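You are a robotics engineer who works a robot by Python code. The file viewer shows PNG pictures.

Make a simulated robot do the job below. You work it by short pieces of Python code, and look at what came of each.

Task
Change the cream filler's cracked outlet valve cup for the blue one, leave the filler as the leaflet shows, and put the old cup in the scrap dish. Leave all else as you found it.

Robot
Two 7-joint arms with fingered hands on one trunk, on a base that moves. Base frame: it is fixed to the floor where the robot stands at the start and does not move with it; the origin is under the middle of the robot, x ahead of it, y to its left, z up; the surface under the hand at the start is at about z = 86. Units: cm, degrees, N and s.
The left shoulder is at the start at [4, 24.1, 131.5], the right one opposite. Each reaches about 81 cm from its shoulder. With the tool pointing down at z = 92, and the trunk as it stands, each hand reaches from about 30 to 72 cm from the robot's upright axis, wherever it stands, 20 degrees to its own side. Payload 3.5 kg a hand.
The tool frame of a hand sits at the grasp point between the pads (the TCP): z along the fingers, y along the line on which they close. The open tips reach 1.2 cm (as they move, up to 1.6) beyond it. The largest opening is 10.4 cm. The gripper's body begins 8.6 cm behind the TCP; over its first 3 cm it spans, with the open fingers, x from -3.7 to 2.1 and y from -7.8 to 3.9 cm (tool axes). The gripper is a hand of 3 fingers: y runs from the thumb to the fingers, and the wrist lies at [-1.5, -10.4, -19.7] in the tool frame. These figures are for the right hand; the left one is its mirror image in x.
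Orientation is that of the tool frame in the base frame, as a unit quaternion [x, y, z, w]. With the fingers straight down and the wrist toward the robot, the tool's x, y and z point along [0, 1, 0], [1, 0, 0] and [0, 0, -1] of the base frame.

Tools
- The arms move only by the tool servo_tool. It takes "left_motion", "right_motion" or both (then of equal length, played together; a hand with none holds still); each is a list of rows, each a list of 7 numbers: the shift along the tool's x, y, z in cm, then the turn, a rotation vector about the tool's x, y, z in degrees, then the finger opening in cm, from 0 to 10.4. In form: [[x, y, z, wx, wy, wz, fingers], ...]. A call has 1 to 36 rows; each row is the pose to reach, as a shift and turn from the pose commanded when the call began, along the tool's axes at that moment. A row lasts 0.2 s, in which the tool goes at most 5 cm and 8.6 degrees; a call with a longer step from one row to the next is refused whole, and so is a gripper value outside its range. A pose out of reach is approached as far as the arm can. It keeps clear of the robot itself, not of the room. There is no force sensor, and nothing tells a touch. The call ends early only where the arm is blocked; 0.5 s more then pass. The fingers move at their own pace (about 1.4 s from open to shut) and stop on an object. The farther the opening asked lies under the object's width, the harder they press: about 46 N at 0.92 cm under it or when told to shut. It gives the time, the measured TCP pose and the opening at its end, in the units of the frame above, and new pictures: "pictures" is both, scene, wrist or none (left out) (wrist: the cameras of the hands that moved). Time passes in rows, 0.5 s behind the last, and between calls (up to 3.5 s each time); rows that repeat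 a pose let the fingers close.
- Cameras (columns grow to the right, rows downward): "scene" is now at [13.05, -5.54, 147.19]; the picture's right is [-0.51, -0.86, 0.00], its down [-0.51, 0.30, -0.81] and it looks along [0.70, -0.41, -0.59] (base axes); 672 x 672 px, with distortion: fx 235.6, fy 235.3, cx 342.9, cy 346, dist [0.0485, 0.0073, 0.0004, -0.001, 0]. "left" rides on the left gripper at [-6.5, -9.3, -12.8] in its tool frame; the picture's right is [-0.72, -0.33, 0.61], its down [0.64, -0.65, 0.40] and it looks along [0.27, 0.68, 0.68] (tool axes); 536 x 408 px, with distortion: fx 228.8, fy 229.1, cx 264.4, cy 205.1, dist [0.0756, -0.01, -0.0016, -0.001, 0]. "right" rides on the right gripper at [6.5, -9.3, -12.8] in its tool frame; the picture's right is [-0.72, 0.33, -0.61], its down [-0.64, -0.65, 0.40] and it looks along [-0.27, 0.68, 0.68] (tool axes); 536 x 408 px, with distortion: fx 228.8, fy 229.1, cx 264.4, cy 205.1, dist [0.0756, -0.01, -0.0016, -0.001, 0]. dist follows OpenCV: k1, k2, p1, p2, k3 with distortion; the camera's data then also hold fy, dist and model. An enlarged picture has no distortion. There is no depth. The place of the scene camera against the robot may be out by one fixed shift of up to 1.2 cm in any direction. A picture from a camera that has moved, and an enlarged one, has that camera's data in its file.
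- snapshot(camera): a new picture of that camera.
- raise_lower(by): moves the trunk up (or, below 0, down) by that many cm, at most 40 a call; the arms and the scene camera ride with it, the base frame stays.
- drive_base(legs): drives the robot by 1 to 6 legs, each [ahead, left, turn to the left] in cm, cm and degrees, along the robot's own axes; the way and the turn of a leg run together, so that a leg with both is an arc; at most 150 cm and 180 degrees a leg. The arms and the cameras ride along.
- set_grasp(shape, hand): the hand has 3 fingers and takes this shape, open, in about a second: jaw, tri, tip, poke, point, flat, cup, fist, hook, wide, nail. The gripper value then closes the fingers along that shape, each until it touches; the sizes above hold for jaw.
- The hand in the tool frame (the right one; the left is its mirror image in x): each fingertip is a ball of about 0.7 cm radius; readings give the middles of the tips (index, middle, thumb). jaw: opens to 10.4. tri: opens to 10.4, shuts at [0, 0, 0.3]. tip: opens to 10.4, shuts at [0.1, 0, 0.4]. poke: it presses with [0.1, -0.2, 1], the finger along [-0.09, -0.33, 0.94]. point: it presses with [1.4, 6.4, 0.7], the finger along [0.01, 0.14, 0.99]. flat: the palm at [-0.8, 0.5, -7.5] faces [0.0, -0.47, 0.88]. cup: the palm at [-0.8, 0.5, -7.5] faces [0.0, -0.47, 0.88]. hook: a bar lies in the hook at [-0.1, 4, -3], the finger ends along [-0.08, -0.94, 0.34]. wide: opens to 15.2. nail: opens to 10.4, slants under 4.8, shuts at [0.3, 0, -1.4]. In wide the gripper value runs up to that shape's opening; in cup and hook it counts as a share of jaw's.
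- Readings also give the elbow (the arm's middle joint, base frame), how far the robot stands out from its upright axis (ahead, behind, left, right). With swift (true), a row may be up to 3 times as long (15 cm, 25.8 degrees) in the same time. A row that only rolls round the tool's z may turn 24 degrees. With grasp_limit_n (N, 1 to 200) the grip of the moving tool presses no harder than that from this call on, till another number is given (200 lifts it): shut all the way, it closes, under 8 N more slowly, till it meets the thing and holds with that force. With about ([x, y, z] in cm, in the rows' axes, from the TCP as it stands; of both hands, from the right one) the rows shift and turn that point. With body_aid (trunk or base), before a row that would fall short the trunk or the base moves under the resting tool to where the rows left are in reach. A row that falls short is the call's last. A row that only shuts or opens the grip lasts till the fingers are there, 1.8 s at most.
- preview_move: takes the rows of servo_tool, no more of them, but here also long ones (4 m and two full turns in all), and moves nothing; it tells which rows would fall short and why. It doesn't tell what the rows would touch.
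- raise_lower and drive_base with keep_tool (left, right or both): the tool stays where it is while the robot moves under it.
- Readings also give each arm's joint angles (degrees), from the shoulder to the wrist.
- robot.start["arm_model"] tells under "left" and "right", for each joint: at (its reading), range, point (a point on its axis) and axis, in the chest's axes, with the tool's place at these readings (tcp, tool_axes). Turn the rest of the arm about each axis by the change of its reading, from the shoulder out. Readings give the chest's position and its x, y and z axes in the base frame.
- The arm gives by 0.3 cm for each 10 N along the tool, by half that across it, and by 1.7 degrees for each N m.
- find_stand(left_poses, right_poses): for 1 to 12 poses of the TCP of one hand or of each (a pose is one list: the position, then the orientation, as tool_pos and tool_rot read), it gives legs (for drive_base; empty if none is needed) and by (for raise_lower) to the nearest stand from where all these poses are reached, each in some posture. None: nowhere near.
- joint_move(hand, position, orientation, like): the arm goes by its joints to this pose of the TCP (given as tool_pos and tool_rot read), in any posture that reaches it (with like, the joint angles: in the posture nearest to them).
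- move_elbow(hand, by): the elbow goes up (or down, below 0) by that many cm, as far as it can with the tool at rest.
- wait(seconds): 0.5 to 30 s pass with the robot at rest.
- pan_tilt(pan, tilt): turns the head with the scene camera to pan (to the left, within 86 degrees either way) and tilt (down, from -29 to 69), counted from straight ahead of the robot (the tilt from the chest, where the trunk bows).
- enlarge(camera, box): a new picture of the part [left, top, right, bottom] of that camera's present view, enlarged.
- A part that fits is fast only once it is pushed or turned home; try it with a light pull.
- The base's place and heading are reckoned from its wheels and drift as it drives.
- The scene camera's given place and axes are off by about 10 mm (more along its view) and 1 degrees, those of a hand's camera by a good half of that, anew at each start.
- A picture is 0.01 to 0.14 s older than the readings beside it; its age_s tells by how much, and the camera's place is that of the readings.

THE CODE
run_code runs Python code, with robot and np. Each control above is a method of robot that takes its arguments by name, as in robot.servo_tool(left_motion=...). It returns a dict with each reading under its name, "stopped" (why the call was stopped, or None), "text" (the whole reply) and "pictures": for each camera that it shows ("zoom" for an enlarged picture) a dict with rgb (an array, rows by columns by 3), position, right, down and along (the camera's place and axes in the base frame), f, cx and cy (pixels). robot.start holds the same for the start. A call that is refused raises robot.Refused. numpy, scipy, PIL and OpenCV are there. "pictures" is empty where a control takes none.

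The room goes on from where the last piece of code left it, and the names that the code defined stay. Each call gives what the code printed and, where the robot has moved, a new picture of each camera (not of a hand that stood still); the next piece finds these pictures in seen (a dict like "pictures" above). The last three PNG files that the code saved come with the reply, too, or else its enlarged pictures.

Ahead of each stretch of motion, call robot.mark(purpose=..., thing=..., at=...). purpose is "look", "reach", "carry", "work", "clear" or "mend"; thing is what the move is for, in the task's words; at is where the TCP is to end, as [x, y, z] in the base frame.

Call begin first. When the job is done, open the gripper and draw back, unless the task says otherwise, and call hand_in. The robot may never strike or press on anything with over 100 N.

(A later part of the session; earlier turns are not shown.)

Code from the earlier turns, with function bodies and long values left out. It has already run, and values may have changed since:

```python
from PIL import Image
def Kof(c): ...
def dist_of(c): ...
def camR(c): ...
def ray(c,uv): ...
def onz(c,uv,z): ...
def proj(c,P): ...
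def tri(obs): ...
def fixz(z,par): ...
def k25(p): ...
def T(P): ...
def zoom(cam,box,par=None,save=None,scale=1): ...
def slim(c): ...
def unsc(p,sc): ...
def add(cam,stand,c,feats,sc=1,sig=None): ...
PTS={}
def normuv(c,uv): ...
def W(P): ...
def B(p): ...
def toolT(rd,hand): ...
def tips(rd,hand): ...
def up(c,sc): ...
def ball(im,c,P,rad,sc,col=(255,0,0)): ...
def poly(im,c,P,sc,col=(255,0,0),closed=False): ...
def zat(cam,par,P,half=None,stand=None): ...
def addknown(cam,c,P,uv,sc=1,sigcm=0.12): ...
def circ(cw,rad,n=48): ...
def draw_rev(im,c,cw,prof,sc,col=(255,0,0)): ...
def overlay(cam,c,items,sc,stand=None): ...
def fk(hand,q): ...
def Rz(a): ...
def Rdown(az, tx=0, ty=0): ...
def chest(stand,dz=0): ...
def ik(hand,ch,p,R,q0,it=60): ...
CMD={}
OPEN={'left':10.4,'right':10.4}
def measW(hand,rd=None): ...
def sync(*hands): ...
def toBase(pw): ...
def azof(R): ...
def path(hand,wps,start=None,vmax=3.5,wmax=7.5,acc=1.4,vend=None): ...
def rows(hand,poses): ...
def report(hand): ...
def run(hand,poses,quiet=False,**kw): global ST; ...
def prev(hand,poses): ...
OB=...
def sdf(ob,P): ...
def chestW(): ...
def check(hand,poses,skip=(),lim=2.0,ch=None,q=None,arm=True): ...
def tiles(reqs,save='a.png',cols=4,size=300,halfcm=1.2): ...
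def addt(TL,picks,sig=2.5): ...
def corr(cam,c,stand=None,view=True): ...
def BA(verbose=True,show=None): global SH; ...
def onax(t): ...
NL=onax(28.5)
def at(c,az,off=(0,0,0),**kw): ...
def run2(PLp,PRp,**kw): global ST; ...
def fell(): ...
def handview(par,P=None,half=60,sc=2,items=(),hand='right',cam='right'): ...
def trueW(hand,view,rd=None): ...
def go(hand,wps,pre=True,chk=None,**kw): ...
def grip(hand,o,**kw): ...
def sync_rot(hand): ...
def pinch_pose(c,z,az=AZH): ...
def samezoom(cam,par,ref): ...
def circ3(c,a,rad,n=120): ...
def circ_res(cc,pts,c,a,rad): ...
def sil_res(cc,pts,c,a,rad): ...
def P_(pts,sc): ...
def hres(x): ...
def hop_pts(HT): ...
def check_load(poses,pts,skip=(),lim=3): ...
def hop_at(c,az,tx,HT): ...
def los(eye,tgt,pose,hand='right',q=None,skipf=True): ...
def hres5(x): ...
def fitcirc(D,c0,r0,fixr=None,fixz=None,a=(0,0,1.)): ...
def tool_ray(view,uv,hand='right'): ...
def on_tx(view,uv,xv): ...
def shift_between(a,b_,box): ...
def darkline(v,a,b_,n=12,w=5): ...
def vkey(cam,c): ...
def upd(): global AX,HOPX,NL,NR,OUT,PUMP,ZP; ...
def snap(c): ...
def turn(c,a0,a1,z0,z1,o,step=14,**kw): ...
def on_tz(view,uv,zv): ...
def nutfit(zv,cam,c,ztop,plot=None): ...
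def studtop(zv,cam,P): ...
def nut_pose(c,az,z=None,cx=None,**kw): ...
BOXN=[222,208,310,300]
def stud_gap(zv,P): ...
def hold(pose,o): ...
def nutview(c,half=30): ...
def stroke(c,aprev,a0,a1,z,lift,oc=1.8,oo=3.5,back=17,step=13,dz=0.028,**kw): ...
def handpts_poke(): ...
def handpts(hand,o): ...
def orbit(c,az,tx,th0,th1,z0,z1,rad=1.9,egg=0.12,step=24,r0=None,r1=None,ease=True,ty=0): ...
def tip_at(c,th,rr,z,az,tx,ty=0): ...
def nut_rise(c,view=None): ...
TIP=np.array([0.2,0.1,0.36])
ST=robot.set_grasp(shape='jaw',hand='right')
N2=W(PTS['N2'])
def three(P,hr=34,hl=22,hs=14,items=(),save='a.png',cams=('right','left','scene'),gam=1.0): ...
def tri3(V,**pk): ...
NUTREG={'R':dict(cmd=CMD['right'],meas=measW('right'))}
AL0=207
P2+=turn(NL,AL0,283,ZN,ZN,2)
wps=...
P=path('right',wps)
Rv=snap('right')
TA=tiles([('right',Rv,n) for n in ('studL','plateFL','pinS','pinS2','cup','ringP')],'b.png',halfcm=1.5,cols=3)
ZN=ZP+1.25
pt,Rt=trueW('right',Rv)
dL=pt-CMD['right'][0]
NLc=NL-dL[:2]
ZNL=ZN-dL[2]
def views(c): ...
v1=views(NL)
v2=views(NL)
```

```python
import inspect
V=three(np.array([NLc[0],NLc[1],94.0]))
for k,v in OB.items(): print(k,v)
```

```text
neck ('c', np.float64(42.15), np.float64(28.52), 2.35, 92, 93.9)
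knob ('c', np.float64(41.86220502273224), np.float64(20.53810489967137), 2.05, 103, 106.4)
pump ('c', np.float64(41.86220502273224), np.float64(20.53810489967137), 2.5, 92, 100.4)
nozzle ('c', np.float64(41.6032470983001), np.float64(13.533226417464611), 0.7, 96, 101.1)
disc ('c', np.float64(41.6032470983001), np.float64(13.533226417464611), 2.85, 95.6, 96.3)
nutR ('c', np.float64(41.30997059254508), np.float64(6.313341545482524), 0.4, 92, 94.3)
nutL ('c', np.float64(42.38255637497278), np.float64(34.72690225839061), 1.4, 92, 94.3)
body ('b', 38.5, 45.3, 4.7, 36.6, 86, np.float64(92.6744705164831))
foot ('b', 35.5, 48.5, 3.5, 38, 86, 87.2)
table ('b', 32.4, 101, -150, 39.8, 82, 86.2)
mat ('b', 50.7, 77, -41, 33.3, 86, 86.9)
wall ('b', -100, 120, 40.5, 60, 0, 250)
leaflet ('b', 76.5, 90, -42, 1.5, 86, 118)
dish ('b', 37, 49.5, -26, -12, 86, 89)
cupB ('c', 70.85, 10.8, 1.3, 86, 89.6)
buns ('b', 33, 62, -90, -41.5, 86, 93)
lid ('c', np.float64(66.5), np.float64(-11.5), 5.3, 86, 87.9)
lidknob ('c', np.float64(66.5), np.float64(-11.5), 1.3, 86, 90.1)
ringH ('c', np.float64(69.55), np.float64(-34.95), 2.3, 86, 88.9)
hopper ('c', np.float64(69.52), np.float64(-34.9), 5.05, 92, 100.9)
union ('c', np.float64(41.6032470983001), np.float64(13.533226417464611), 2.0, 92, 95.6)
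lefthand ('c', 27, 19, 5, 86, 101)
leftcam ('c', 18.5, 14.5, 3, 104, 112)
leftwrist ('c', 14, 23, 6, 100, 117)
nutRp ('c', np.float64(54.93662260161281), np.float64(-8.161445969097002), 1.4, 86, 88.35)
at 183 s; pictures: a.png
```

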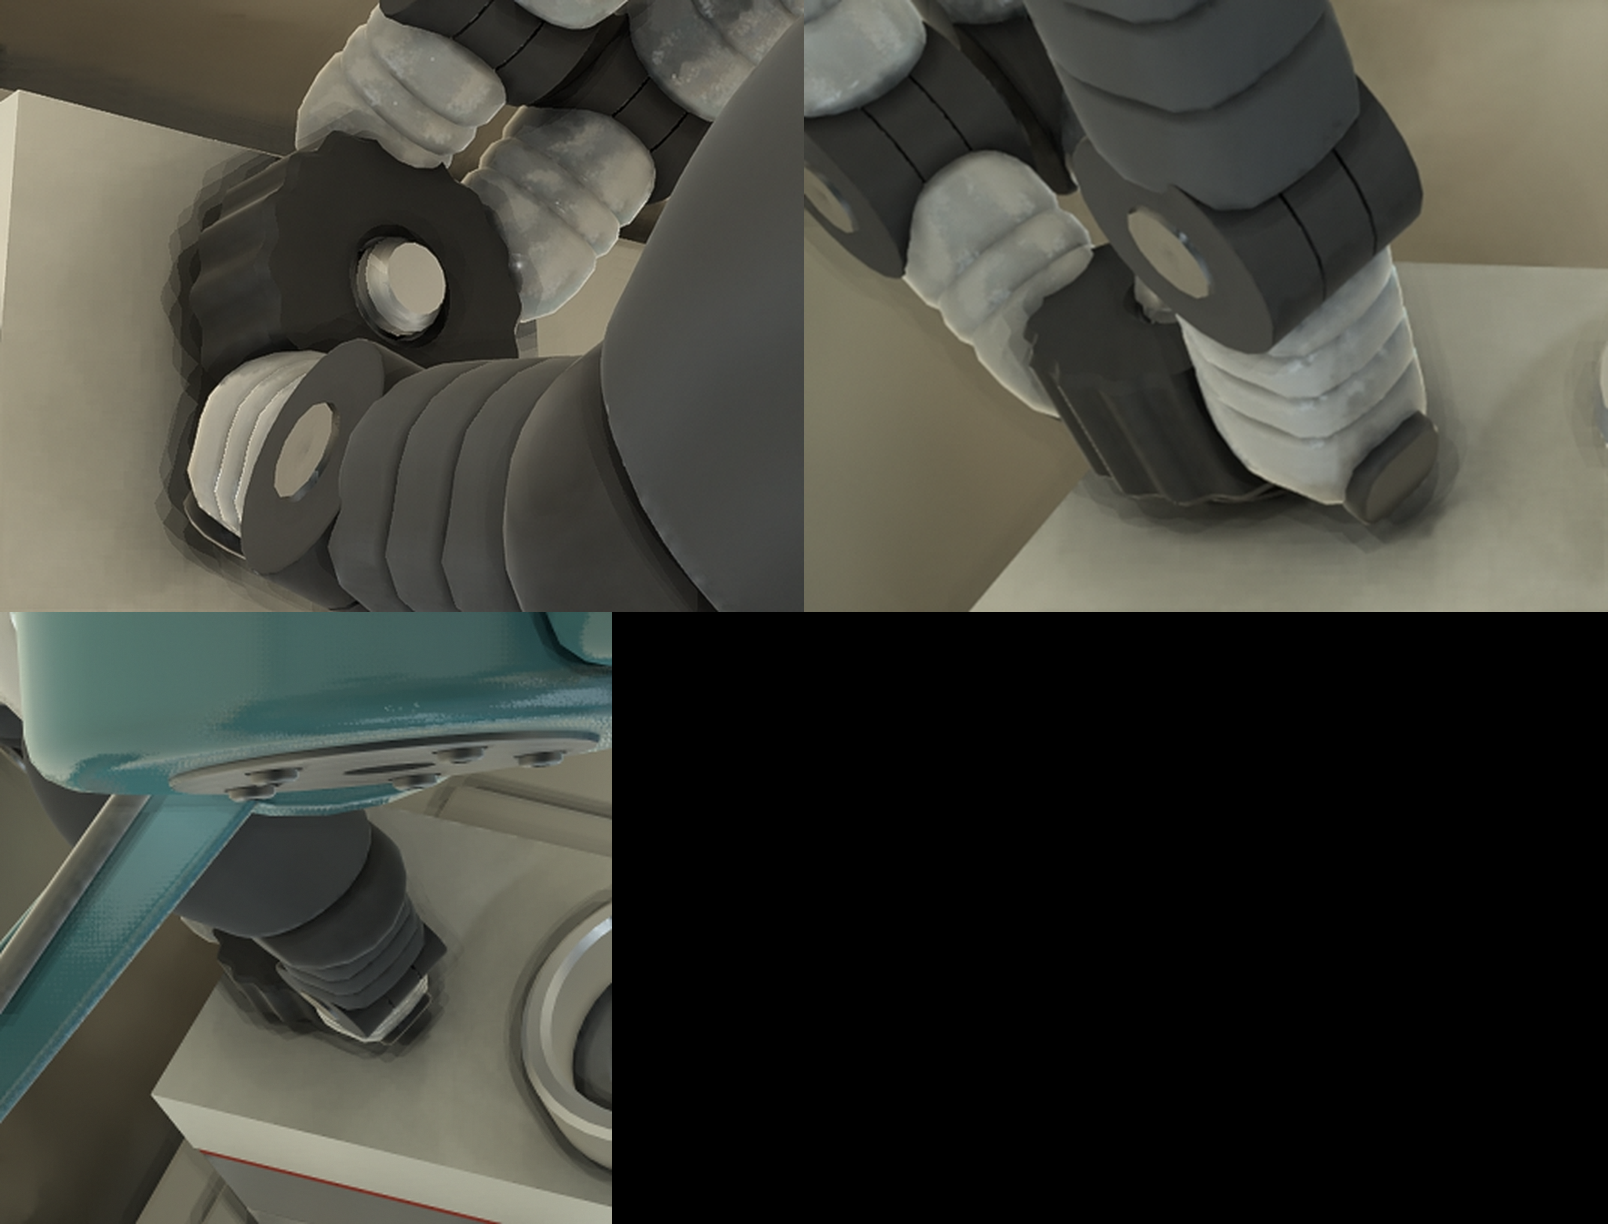

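```python
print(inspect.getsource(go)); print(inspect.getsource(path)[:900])
Z0=V['right'][2]
r0=snap('right'); zb0=zoom('right',BOXN,r0)
robot.mark(purpose='work',thing='left thumb nut',at=toBase(nut_pose(NLc,279,ZNL)['p']))
P=turn(NLc,241,279,CMD['right'][0][2],CMD['right'][0][2]+0.015,1.75,step=13)
check('right',P,skip=('nutL',))
run('right',P)
r1=snap('right'); zb1=zoom('right',BOXN,r1)
g=lambda z:np.clip((z['rgb']/255.)**0.6*255,0,255).astype(np.uint8)
Image.fromarray(np.hstack([g(zb0),g(zb1)])).resize((1608,612),Image.LANCZOS).save('a.png')
```

```text
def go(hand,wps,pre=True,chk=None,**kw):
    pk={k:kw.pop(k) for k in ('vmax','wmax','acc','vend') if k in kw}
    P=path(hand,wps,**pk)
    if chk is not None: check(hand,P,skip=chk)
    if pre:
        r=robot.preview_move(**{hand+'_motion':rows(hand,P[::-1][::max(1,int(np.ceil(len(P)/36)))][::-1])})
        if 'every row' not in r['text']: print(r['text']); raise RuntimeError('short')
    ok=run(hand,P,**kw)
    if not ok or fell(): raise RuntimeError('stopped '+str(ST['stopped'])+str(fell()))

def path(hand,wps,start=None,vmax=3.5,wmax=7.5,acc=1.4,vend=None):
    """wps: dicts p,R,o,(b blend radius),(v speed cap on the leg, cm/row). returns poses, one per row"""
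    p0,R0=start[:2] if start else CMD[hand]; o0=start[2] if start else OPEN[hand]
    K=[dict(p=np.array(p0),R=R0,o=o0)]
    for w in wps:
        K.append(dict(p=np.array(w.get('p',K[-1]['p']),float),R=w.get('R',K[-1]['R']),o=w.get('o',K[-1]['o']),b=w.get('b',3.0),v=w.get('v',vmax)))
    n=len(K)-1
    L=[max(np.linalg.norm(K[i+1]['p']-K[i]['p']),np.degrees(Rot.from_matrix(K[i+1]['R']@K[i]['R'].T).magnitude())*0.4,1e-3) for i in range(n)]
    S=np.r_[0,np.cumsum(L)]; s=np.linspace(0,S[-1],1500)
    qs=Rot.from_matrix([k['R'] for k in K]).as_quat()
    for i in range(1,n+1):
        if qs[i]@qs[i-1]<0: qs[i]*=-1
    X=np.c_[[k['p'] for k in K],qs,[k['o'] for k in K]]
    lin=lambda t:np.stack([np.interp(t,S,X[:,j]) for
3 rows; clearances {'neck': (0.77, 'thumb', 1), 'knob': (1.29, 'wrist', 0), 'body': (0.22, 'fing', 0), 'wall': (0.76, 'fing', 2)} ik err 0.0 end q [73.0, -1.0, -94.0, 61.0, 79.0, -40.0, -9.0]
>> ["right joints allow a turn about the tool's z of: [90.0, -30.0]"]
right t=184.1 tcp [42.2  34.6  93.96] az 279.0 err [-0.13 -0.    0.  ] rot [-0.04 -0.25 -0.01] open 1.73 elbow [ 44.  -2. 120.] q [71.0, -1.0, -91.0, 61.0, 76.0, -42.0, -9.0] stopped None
at 184 s; pictures: scene, right, a.png
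```

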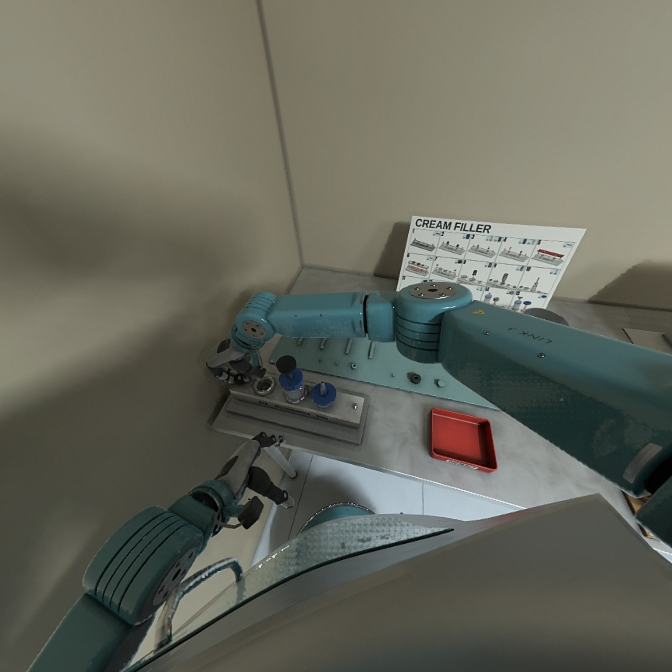

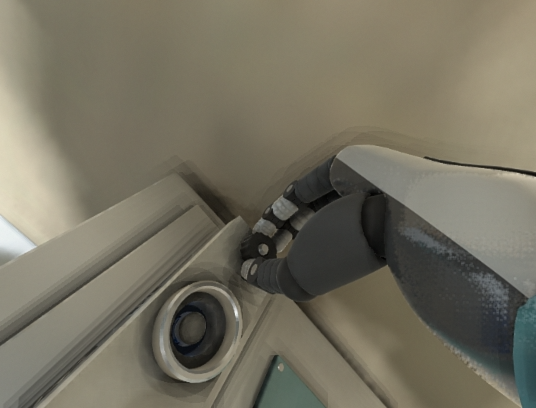

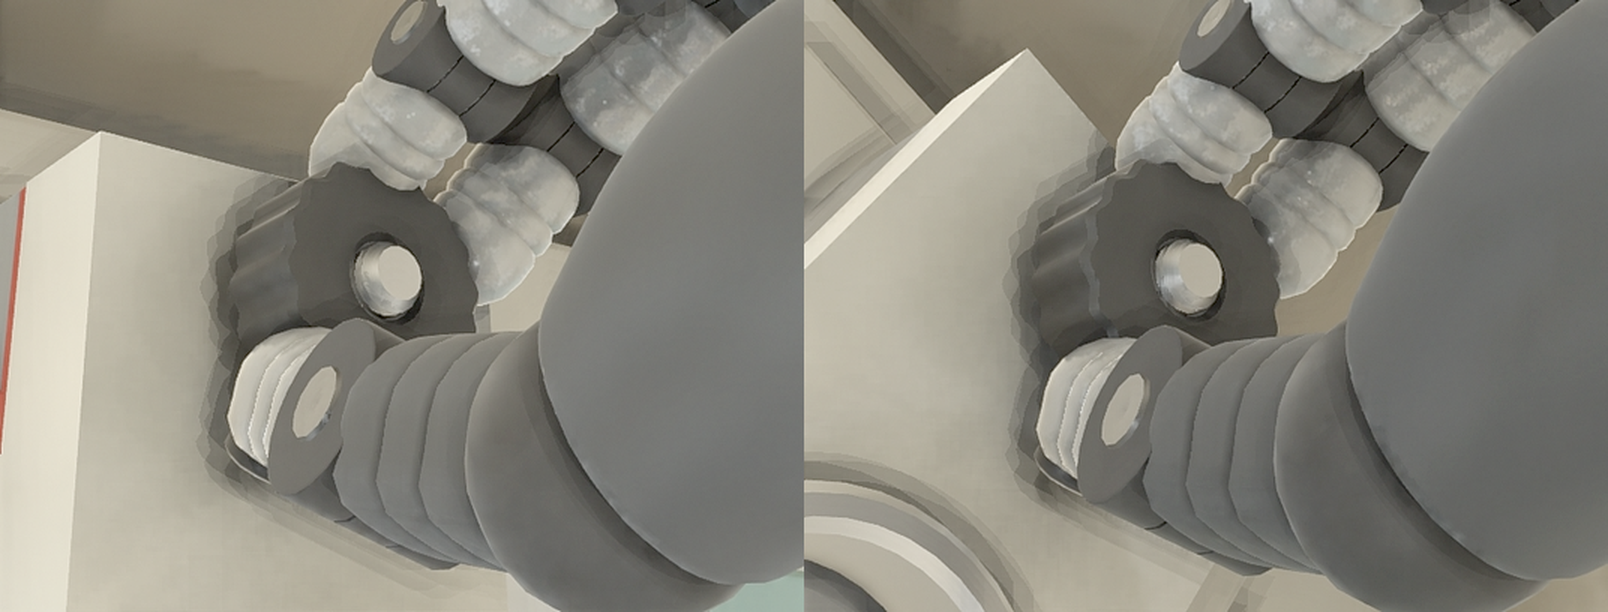

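```python
def unwrap(zv,ctr_uv,ztop,sc=1.5):
    cc=corr('right',zv); c0=W(onz(cc,np.array(ctr_uv,float)/sc,ztop)) if False else None
    return cc
a=g(zb0); b=g(zb1)
crop=lambda im:np.array(Image.fromarray(im[90:250,130:340]).resize((840,640),Image.BICUBIC))
Image.fromarray(np.hstack([crop(a),crop(b)])).save('a.png')
```

```text
at 184 s; pictures: a.png
```

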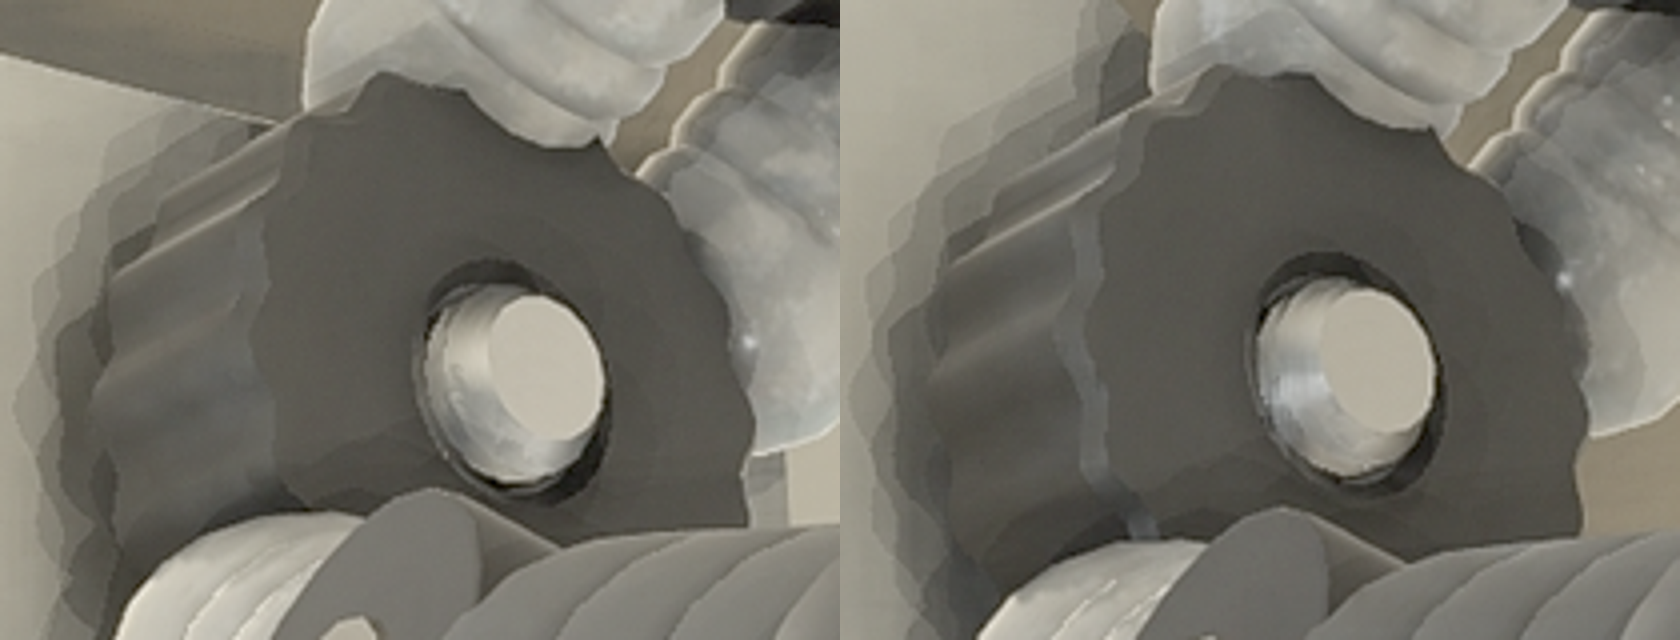

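```python
AZ=214; TX=-3
w=tip_at(NLc,170,2.4,ZP+4.0,AZ,TX)
robot.mark(purpose='reach',thing='left thumb nut',at=toBase(w['p']))
p0,R0=CMD['right']
P=hold(CMD['right'],3.3)
P2=path('right',[dict(p=p0+[0,0,1.6],R=Rdown(262),o=3.3,b=1.2),dict(w,o=2.5)],start=(p0,R0,3.3),wmax=8)
check('right',P+P2,skip=('nutL',))
```

```text
12 rows; clearances {'neck': (0.4, 'thumb', 0), 'knob': (1.74, 'cam', 0), 'body': (0.26, 'fing', 0), 'wall': (0.61, 'fing', 0)} ik err 0.01 end q [67.0, -10.0, -91.0, 75.0, 25.0, -81.0, 84.0]
at 184 s; pictures: none, as the robot has not moved
```

```python
print([j['range'] for j in robot.start['arm_model']['right']['joints']] if 'joints' in robot.start['arm_model']['right'] else robot.start['arm_model']['right'].keys())
def pv(P):
    r=robot.preview_move(right_motion=rows('right',P[::-1][::max(1,int(np.ceil(len(P)/36)))][::-1])); print(r['text'][:600])
for AZ in (214,220,226):
    w=tip_at(NLc,170,2.4,ZP+4.0,AZ,TX)
    P2=path('right',[dict(p=p0+[0,0,1.6],R=Rdown(262),o=3.3,b=1.2),dict(w,o=2.5)],start=(p0,R0,3.3),wmax=8)
    O=orbit(NLc,AZ,TX,170,170+360,ZP+1,ZP+1,rad=1.55,egg=0.05)
    pv(P2+O)
    sh=ST['right_shape']; ST['right_shape']='poke'; check('right',O,skip=('nutL',)); ST['right_shape']=sh
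```

```text
dict_keys(['at', 'range', 'point', 'axis', 'slides', 'tcp', 'tool_axes'])
every row is in reach
right fingertips at the last pose, as now bent (base frame): [[68.0, 3.9, 93.6], [68.3, 2.3, 93.7], [64.9, 2.8, 93.6]]
15 rows; clearances {'body': (0.24, 'tip', 0), 'neck': (1.8, 'tip', 3), 'wall': (1.53, 'fing', 11)} ik err 0.02 end q [62.0, -10.0, -89.0, 71.0, 19.0, -78.0, 82.0]
every row is in reach
right fingertips at the last pose, as now bent (base frame): [[67.9, 4.1, 93.6], [68.4, 2.4, 93.7], [64.9, 2.6, 93.6]]
15 rows; clearances {'body': (0.24, 'tip', 0), 'neck': (1.82, 'thumb', 4), 'wall': (1.37, 'fing', 11)} ik err 0.02 end q [63.0, -8.0, -90.0, 73.0, 21.0, -74.0, 77.0]
every row is in reach
right fingertips at the last pose, as now bent (base frame): [[67.9, 4.2, 93.6], [68.5, 2.6, 93.7], [65.0, 2.4, 93.6]]
15 rows; clearances {'body': (0.24, 'tip', 0), 'neck': (1.69, 'thumb', 4), 'knob': (1.37, 'wrist', 4), 'wall': (1.23, 'fing', 11)} ik err 0.01 end q [64.0, -6.0, -90.0, 75.0, 23.0, -70.0, 73.0]
at 184 s; pictures: scene
```

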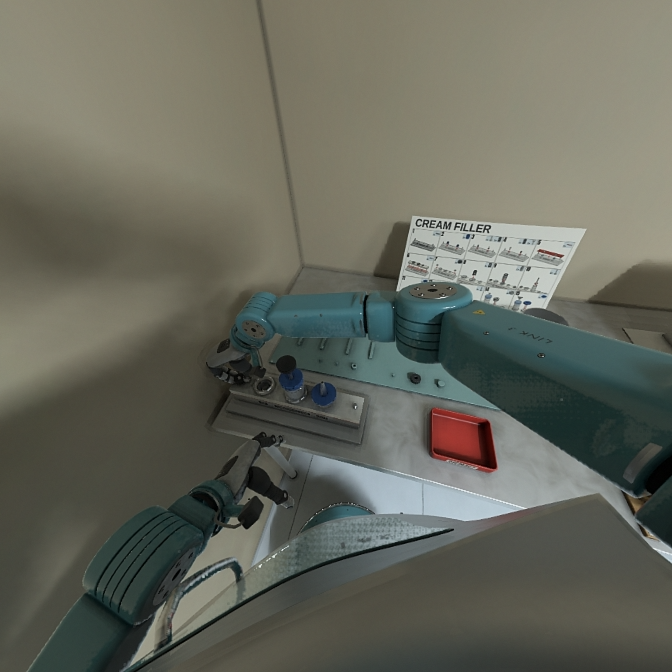

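```python
print(robot.start['arm_model']['right']['range'])
AZ=218; TH0=170
w=tip_at(NLc,TH0,2.5,ZP+4.0,AZ,TX)
robot.mark(purpose='reach',thing='left thumb nut',at=toBase(tip_at(NLc,TH0,2.5,ZP+1.0,AZ,TX)['p']))
P2=path('right',[dict(p=p0+[0,0,1.6],R=Rdown(262),o=3.3,b=1.2),dict(w,o=3.3)],start=(p0,R0,3.3),wmax=8)
run('right',hold(CMD['right'],3.3)+P2)
ST=robot.set_grasp(shape='poke',hand='right'); OPEN['right']=0
print(ST['right_fingertips'],ST['right_shape'])
go('right',[tip_at(NLc,TH0,2.5,ZP+1.0,AZ,TX)],chk=('nutL',),vmax=1.5)
V=three(np.array([NLc[0],NLc[1],93.8]))
print(W(np.array(ST['right_fingertips'])), nut_rise(NL)[:2])
```

```text
[[-66.0, 170.0], [-23.0, 147.0], [-147.0, 147.0], [2.0, 144.0], [-164.0, 164.0], [-115.0, 115.0], [-172.0, 172.0]]
>> ["right joints allow a turn about the tool's z of: [30.0, -110.0]"]
right t=187.6 tcp [39.75 34.7  97.03] az 218.0 err [-0.07 -0.09 -0.05] rot [-0.08 -0.07 -0.02] open 3.1 elbow [ 41.   0. 119.] q [67.0, -9.0, -91.0, 77.0, 25.0, -79.0, 82.0] stopped None
[[0.1, 0.69, 0.48], [-0.92, -0.32, -4.15], [1.01, 0.1, -3.87]] poke
3 rows; clearances {'body': (0.24, 'tip', 2)} ik err 0.01 end q [65.0, -10.0, -93.0, 72.0, 23.0, -75.0, 82.0]
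>> ["right joints allow a turn about the tool's z of: [30.0, -60.0]"]
right t=190.3 tcp [39.69 34.86 93.93] az 218.2 err [-0.14  0.07 -0.15] rot [-0.11 -0.19  0.14] open 0.0 elbow [ 40.   0. 117.] q [64.0, -10.0, -93.0, 72.0, 22.0, -76.0, 82.0] stopped None
[[-18.39   4.25   0.3 ]
 [-19.29   3.38  -4.69]
 [-17.89   4.14  -4.12]] (2.04, -0.46)
at 190 s; pictures: scene, right, a.png
```

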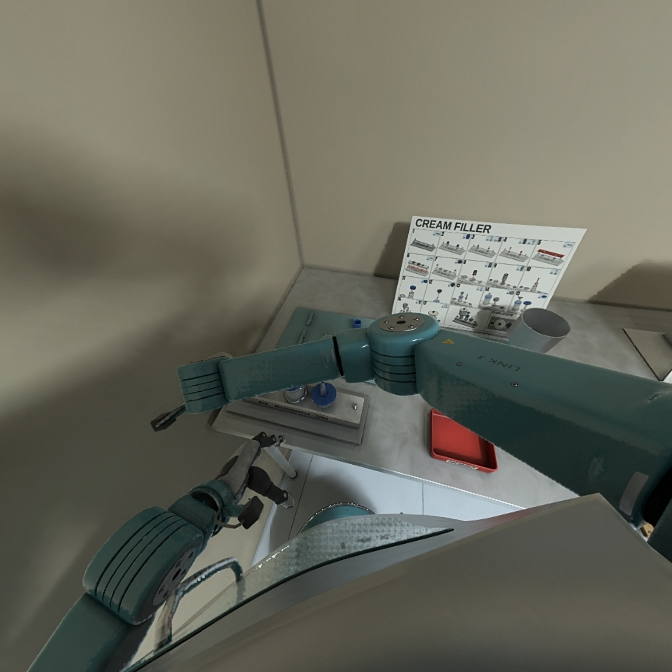

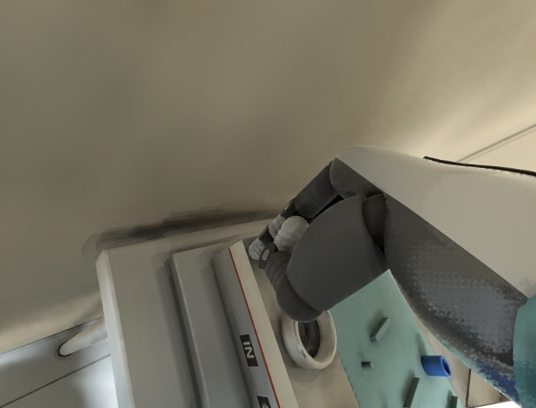

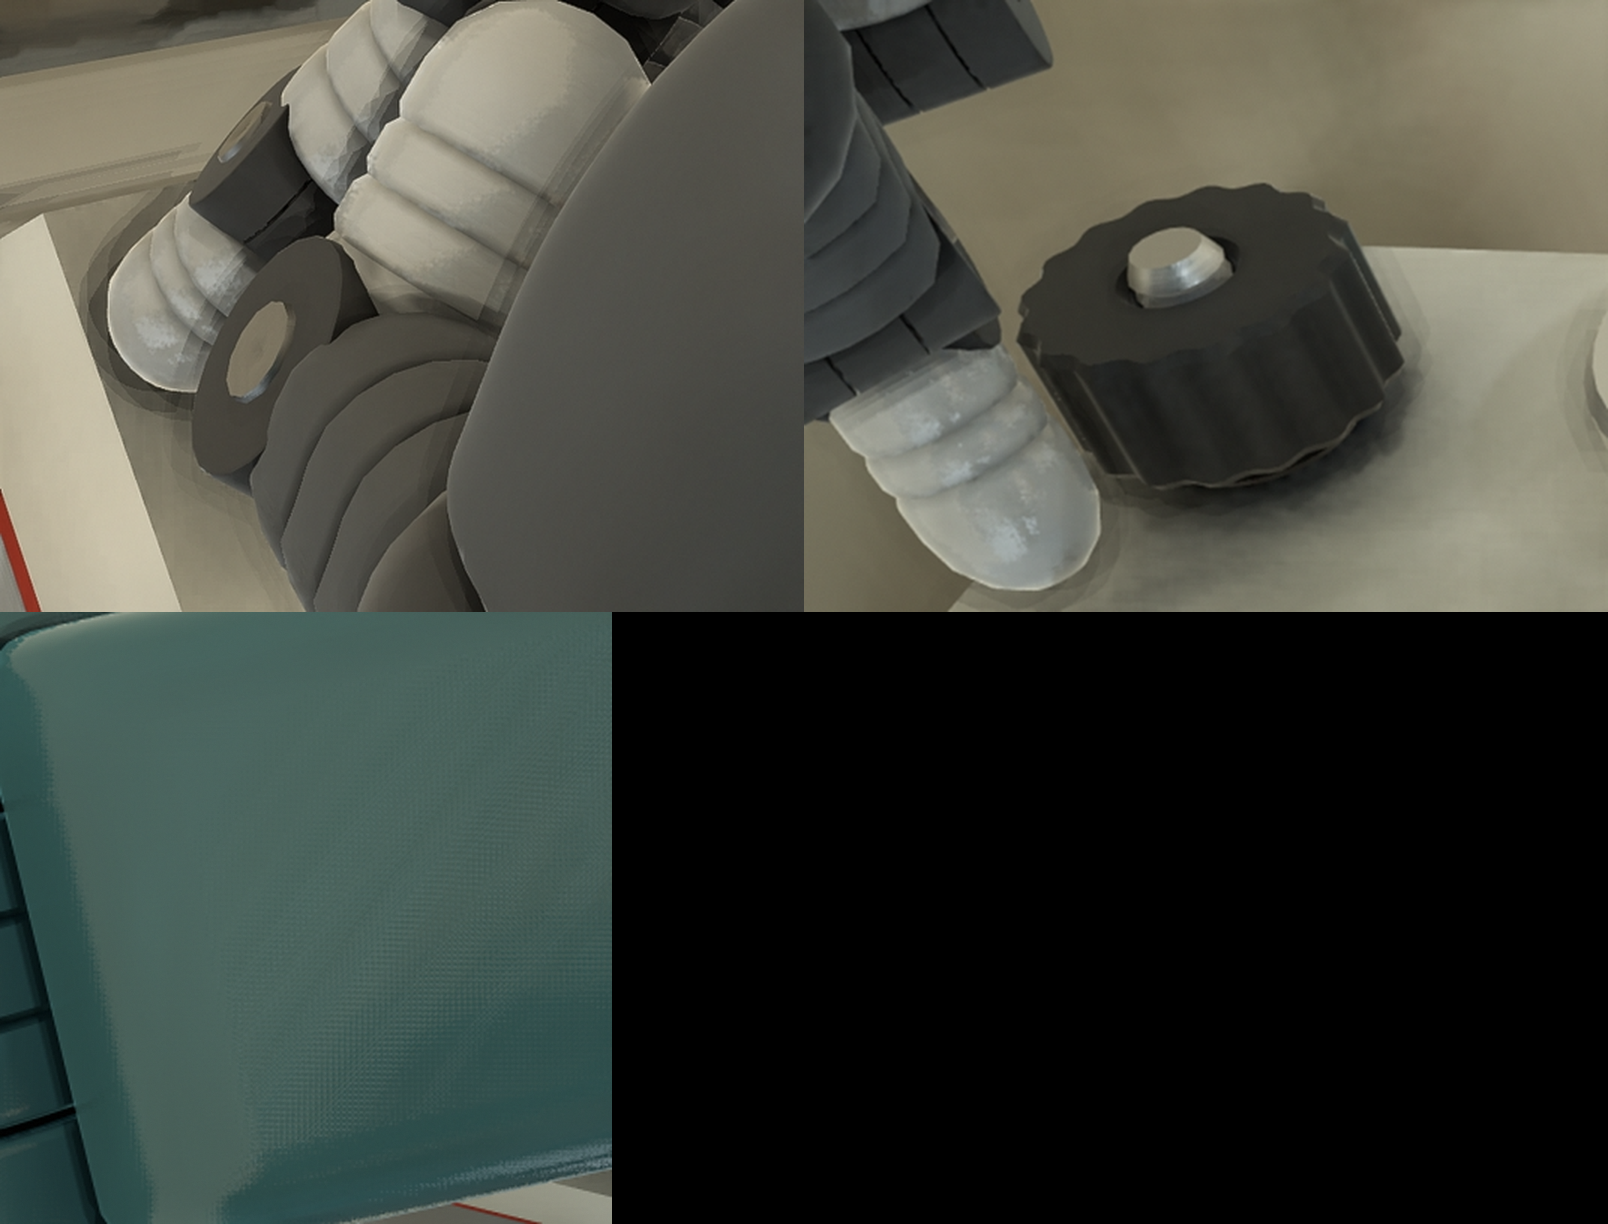

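```python
print(ST['right_fingertips'])
tipW=tri3(V,right=(178,322),left=(1018,510))
st=tri3(V,left=(1167,247),right=(178,322)) if False else None
cc,ff,_=V['left']; print('stud top on z',W(onz(cc,ff((1167,247)),B((42,34,94.28))[2])))
p,R=CMD['right']; print('cmd tip',p+R@TIP); p,R=measW('right'); print('meas tip',p+R@np.array(ST['right_fingertips'][0]))
p,R=trueW('right',V['right'][2]) if False else measW('right')
```

```text
[[0.23, -0.06, 0.3], [-0.95, -0.48, -4.69], [0.64, -0.36, -4.12]]
tri [39.81 35.15 93.6 ] [0.01, 0.01]
stud top on z [42.37 34.73 94.28]
cmd tip [39.79 35.02 93.72]
meas tip [39.51 35.01 93.63]
at 190 s; pictures: none, as the robot has not moved
```

```python
NLo=np.array([42.32,34.60])
def nutzoom(c,half=22):
    zv=zat('left',snap('left'),B((c[0],c[1],93.9)),half=half); return zv
zA=V['left'][2]
robot.mark(purpose='work',thing='left thumb nut',at=toBase(tip_at(NLo,TH0,1.55,ZP+1.25,AZ,TX)['p']))
O=orbit(NLo,AZ,TX,TH0,TH0+720,ZP+1.08,ZP+1.28,rad=1.55,egg=0.05,r0=2.5)
check('right',O,skip=('nutL',))
run('right',O)
zB=nutzoom(NLc)
Image.fromarray(np.hstack([g(zA),g(zB)])).resize((1608,612),Image.LANCZOS).save('a.png')
print(ST['right_fingertips'])
```

```text
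30 rows; clearances {'body': (0.33, 'tip', 0), 'neck': (1.86, 'tip', 3), 'wall': (1.4, 'fing', 11)} ik err 0.02 end q [65.0, -9.0, -92.0, 73.0, 23.0, -75.0, 81.0]
>> ["right joints allow a turn about the tool's z of: [30.0, -60.0]"]
right t=196.7 tcp [40.67 34.61 94.19] az 218.2 err [-0.13 -0.03 -0.17] rot [ 0.11 -0.24  0.24] open 0.0 elbow [ 41.  -0. 118.] q [66.0, -9.0, -93.0, 73.0, 24.0, -75.0, 82.0] stopped None
[[0.31, -0.55, -0.01], [-0.95, -0.48, -4.69], [0.64, -0.36, -4.12]]
at 197 s; pictures: scene, right, a.png
```

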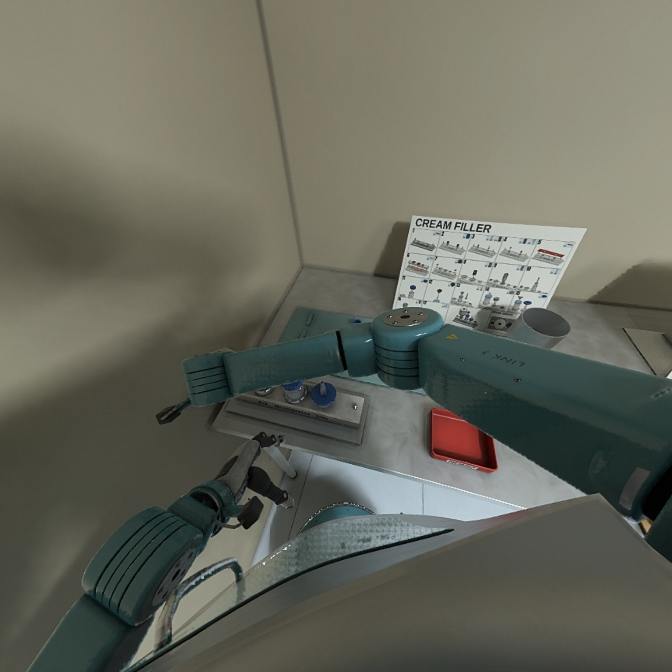

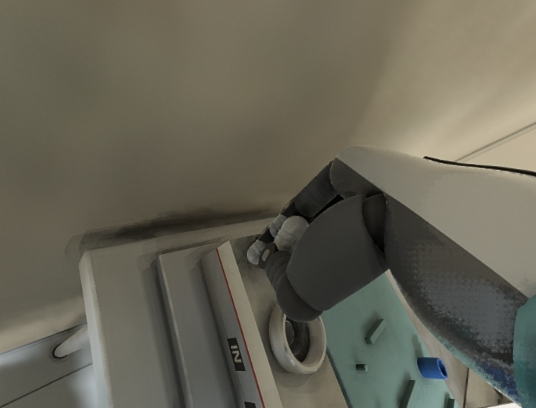

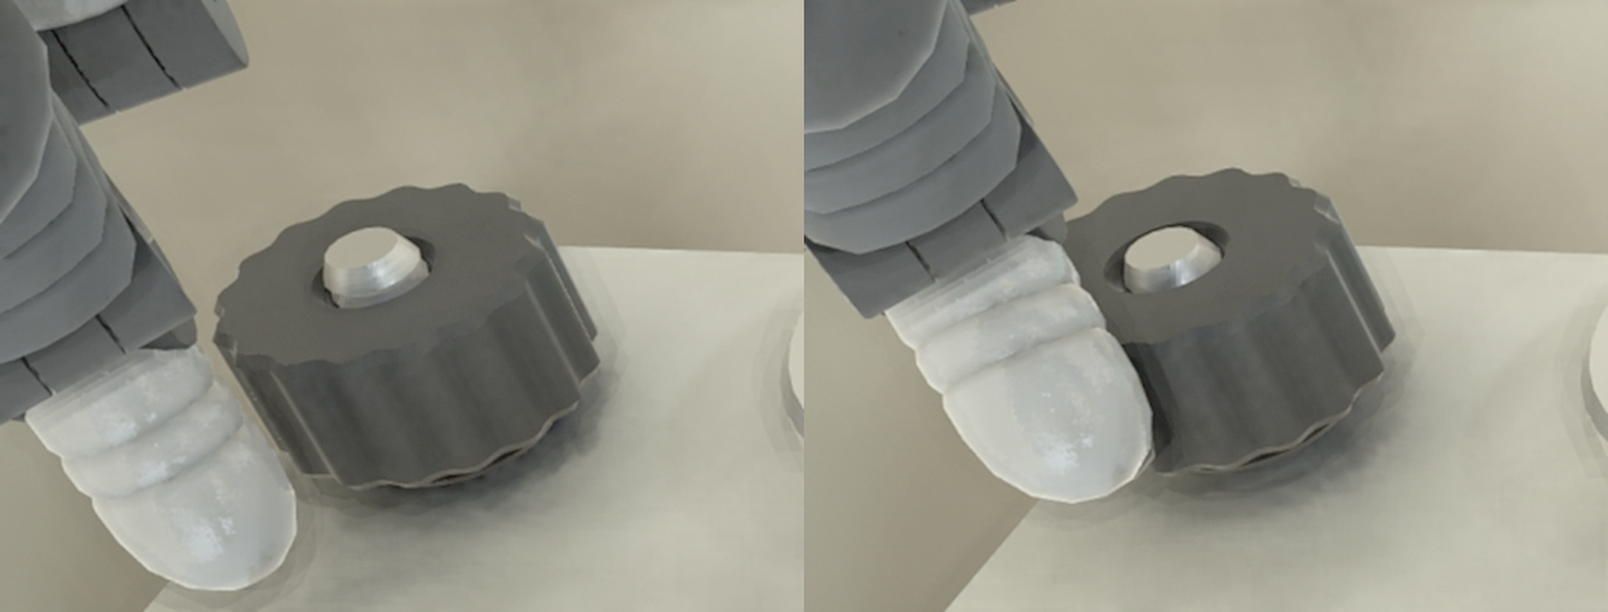

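```python
O=orbit(NLo,AZ,TX,TH0,TH0+1440,ZP+1.28,ZP+1.58,rad=1.52,egg=-0.05,step=24)
check('right',O,skip=('nutL',))
run('right',O)
zC=nutzoom(NLc)
Image.fromarray(np.hstack([g(zB),g(zC)])).resize((1608,612),Image.LANCZOS).save('a.png')
print(ST['right_fingertips'])
```

```text
60 rows; clearances {'body': (0.53, 'tip', 0), 'neck': (1.94, 'tip', 3), 'wall': (1.43, 'fing', 11)} ik err 0.01 end q [66.0, -8.0, -93.0, 73.0, 24.0, -75.0, 82.0]
>> ["right joints allow a turn about the tool's z of: [40.0, -60.0]"]
>> ["right joints allow a turn about the tool's z of: [30.0, -60.0]"]
right t=209.7 tcp [40.4  34.72 94.53] az 218.4 err [-0.48  0.09 -0.13] rot [ 0.27 -0.05  0.4 ] open 0.0 elbow [ 40.  -0. 118.] q [66.0, -9.0, -93.0, 73.0, 24.0, -75.0, 81.0] stopped None
[[0.27, -0.37, 0.1], [-0.95, -0.48, -4.69], [0.64, -0.36, -4.12]]
at 210 s; pictures: scene, right, a.png
```

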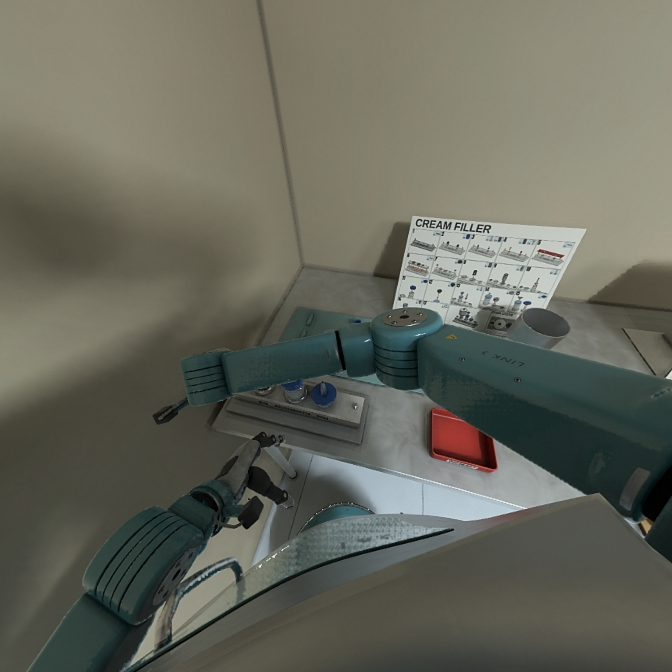

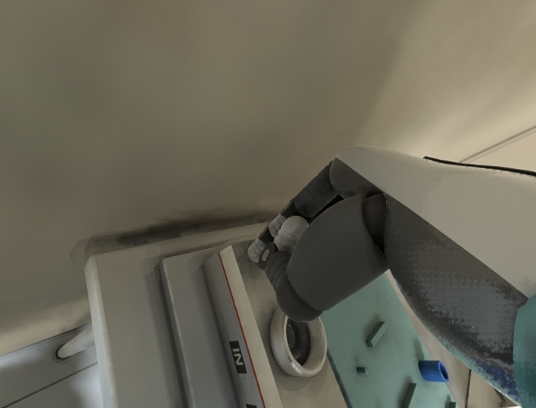

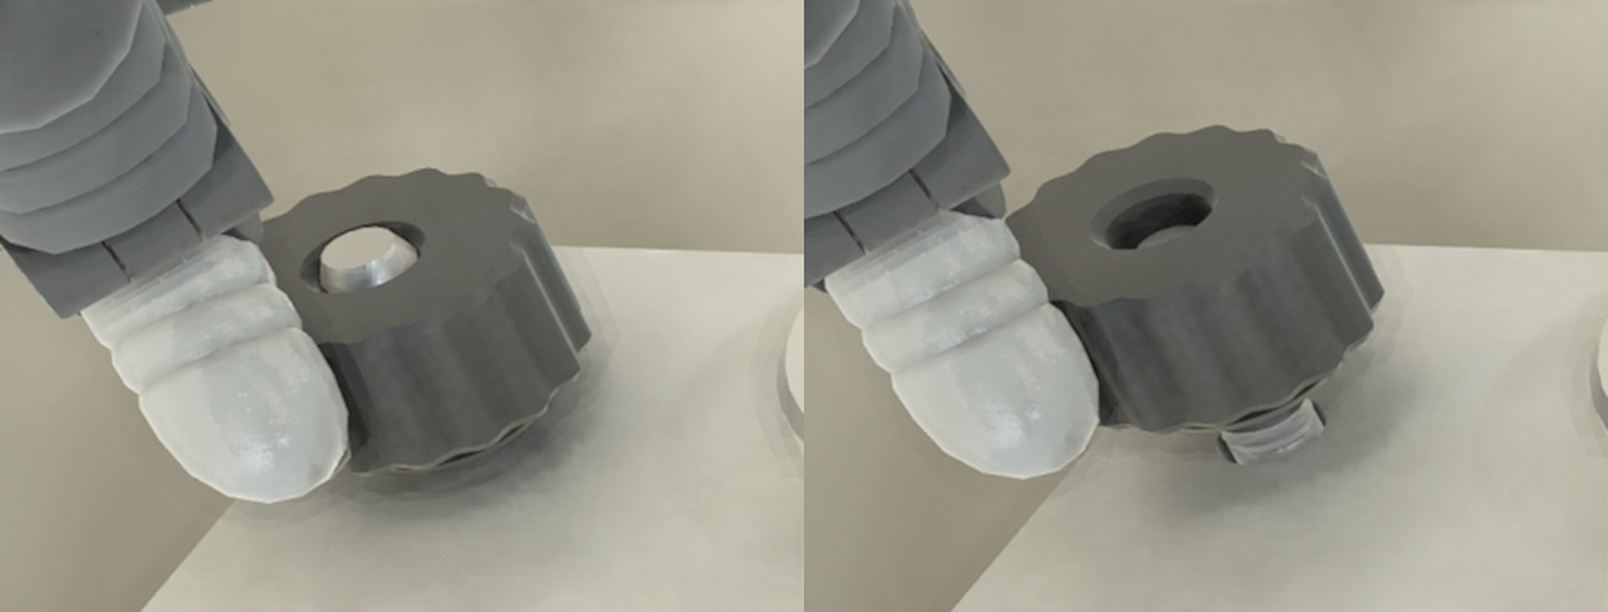

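```python
def zonaxis(zv,uv,c,cam='left',sc=1.5):
    cc=corr(cam,zv); zz=np.linspace(85,112,2701); pts=proj(cc,B(np.c_[c[0]+0*zz,c[1]+0*zz,zz])); d=np.linalg.norm(pts-P_(uv,sc),axis=1); k=d.argmin(); return round(zz[k],2),round(d[k],1)
print(zonaxis(zA,(372,272),(42.37,34.73)),zonaxis(zB,(363,257),(42.37,34.73)),zonaxis(zC,(349,214),(42.37,34.73)))
print(NUTREG['R'] if not isinstance(NUTREG['R'],dict) else {k:(v if not hasattr(v,'keys') else '...') for k,v in NUTREG['R'].items()})
```

```text
(np.float64(94.08), np.float64(2.9)) (np.float64(94.19), np.float64(2.2)) (np.float64(94.54), np.float64(0.5))
{'cmd': (array([54.89, -8.35, 88.1 ]), array([[-0.74,  0.67,  0.  ],
       [ 0.67,  0.74,  0.  ],
       [ 0.  ,  0.  , -1.  ]])), 'meas': (array([54.87, -8.25, 88.27]), array([[-0.74,  0.67, -0.  ],
       [ 0.67,  0.74,  0.01],
       [ 0.  ,  0.  , -1.  ]]))}
at 210 s; pictures: none, as the robot has not moved
```

```python
O=orbit(NLo,AZ,TX,TH0,TH0+384,ZP+1.58,ZP+1.62,rad=1.52,egg=-0.03,step=24,r1=2.4)
w=at((40.3,32.2,ZP+5.0),AZ)
P2=path('right',[dict(p=O[-1][0]+[-0.2,-0.1,2.0],b=1.5),w],start=O[-1],vmax=2.5)
check('right',O+P2,skip=('nutL',))
run('right',O+P2)
zD=nutzoom(NLc)
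Image.fromarray(np.hstack([g(zC),g(zD)])).resize((1608,612),Image.LANCZOS).save('a.png')
sh=ST['right_shape']; ST['right_shape']='jaw'; check('right',[(w['p'],w['R'],o) for o in (0,3,6,8,10.4)],lim=3); ST['right_shape']=sh
```

```text
20 rows; clearances {'body': (0.83, 'tip', 1), 'neck': (1.95, 'tip', 3), 'wall': (1.43, 'fing', 11)} ik err 0.02 end q [68.0, -4.0, -90.0, 83.0, 29.0, -82.0, 80.0]
>> ["right joints allow a turn about the tool's z of: [40.0, -110.0]"]
right t=214.2 tcp [40.19 32.07 97.58] az 218.3 err [-0.11 -0.13 -0.14] rot [-0.36 -0.03  0.31] open 0.0 elbow [ 42.  -1. 119.] q [68.0, -4.0, -90.0, 83.0, 29.0, -82.0, 80.0] stopped None
5 rows; clearances {'neck': (2.9, 'fing', 0), 'nutL': (2.37, 'fing', 1)} ik err 0.0 end q [69.0, -4.0, -90.0, 83.0, 29.0, -82.0, 80.0]
at 214 s; pictures: scene, right, a.png
```

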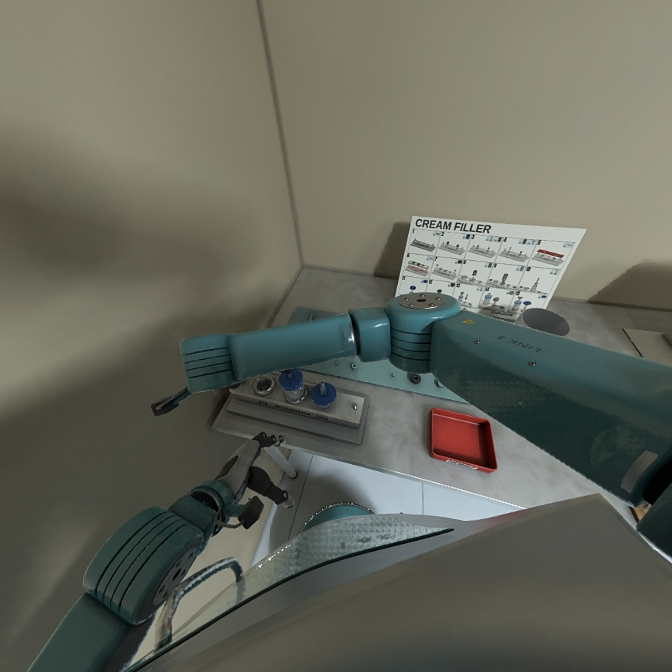

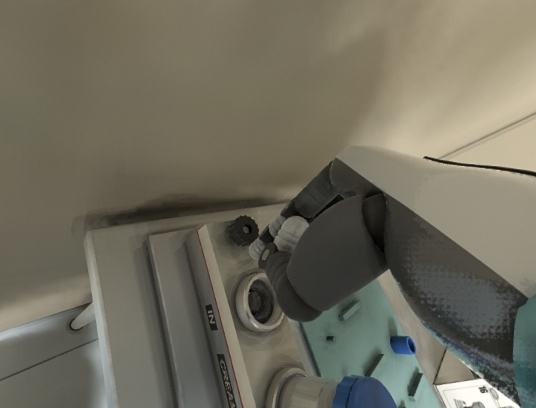

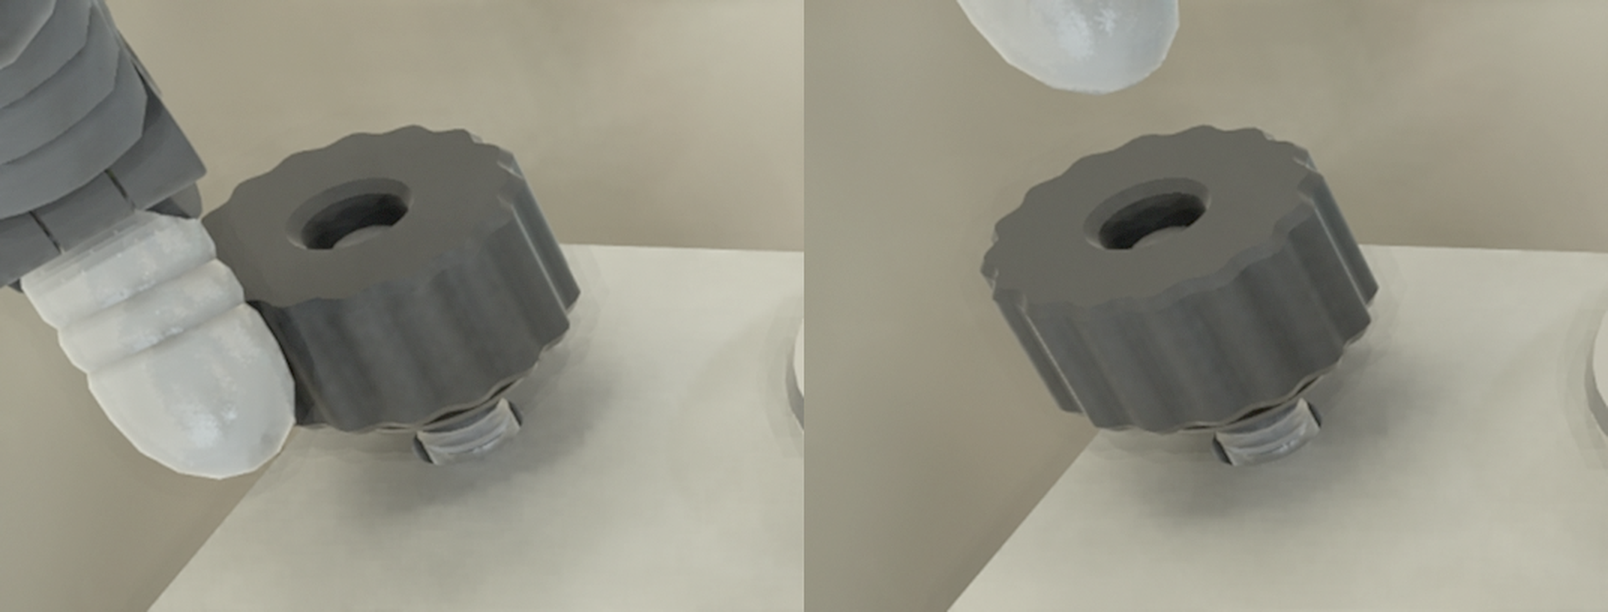

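```python
wN=nut_pose(NLc+[0.03,0.02],228,ZP+1.25+0.5)
robot.mark(purpose='reach',thing='left thumb nut',at=toBase(wN['p']))
ST=robot.set_grasp(shape='jaw',hand='right'); OPEN['right']=10.4
P=path('right',[dict(p=(41.4,33.4,97.3),R=Rdown(222),o=4.5,b=1,v=0.5),dict(p=wN['p']+[0,0,2.0],R=wN['R'],o=3.6,b=0.8,v=0.9),dict(wN,o=3.6,v=1.2)])
check('right',P,skip=('nutL',))
print([round(o,1) for p,R,o in P])
run('right',P)
V=three(np.array([NLc[0],NLc[1],94.3]),cams=('right','left'))
```

```text
8 rows; clearances {'wall': (1.45, 'fing', 7), 'neck': (1.34, 'thumb', 7), 'body': (0.75, 'fing', 7)} ik err 0.02 end q [68.0, -6.0, -91.0, 71.0, 31.0, -66.0, 68.0]
[9.0, 7.4, 5.9, 4.7, 4.0, 3.7, 3.6, 3.6]
>> ["right joints allow a turn about the tool's z of: [40.0, -80.0]"]
right t=217.3 tcp [42.26 34.38 94.42] az 228.1 err [-0.09 -0.17 -0.05] rot [-0.24 -0.08  0.07] open 3.34 elbow [ 42.  -1. 118.] q [67.0, -5.0, -91.0, 72.0, 31.0, -67.0, 68.0] stopped None
at 217 s; pictures: scene, right, a.png
```

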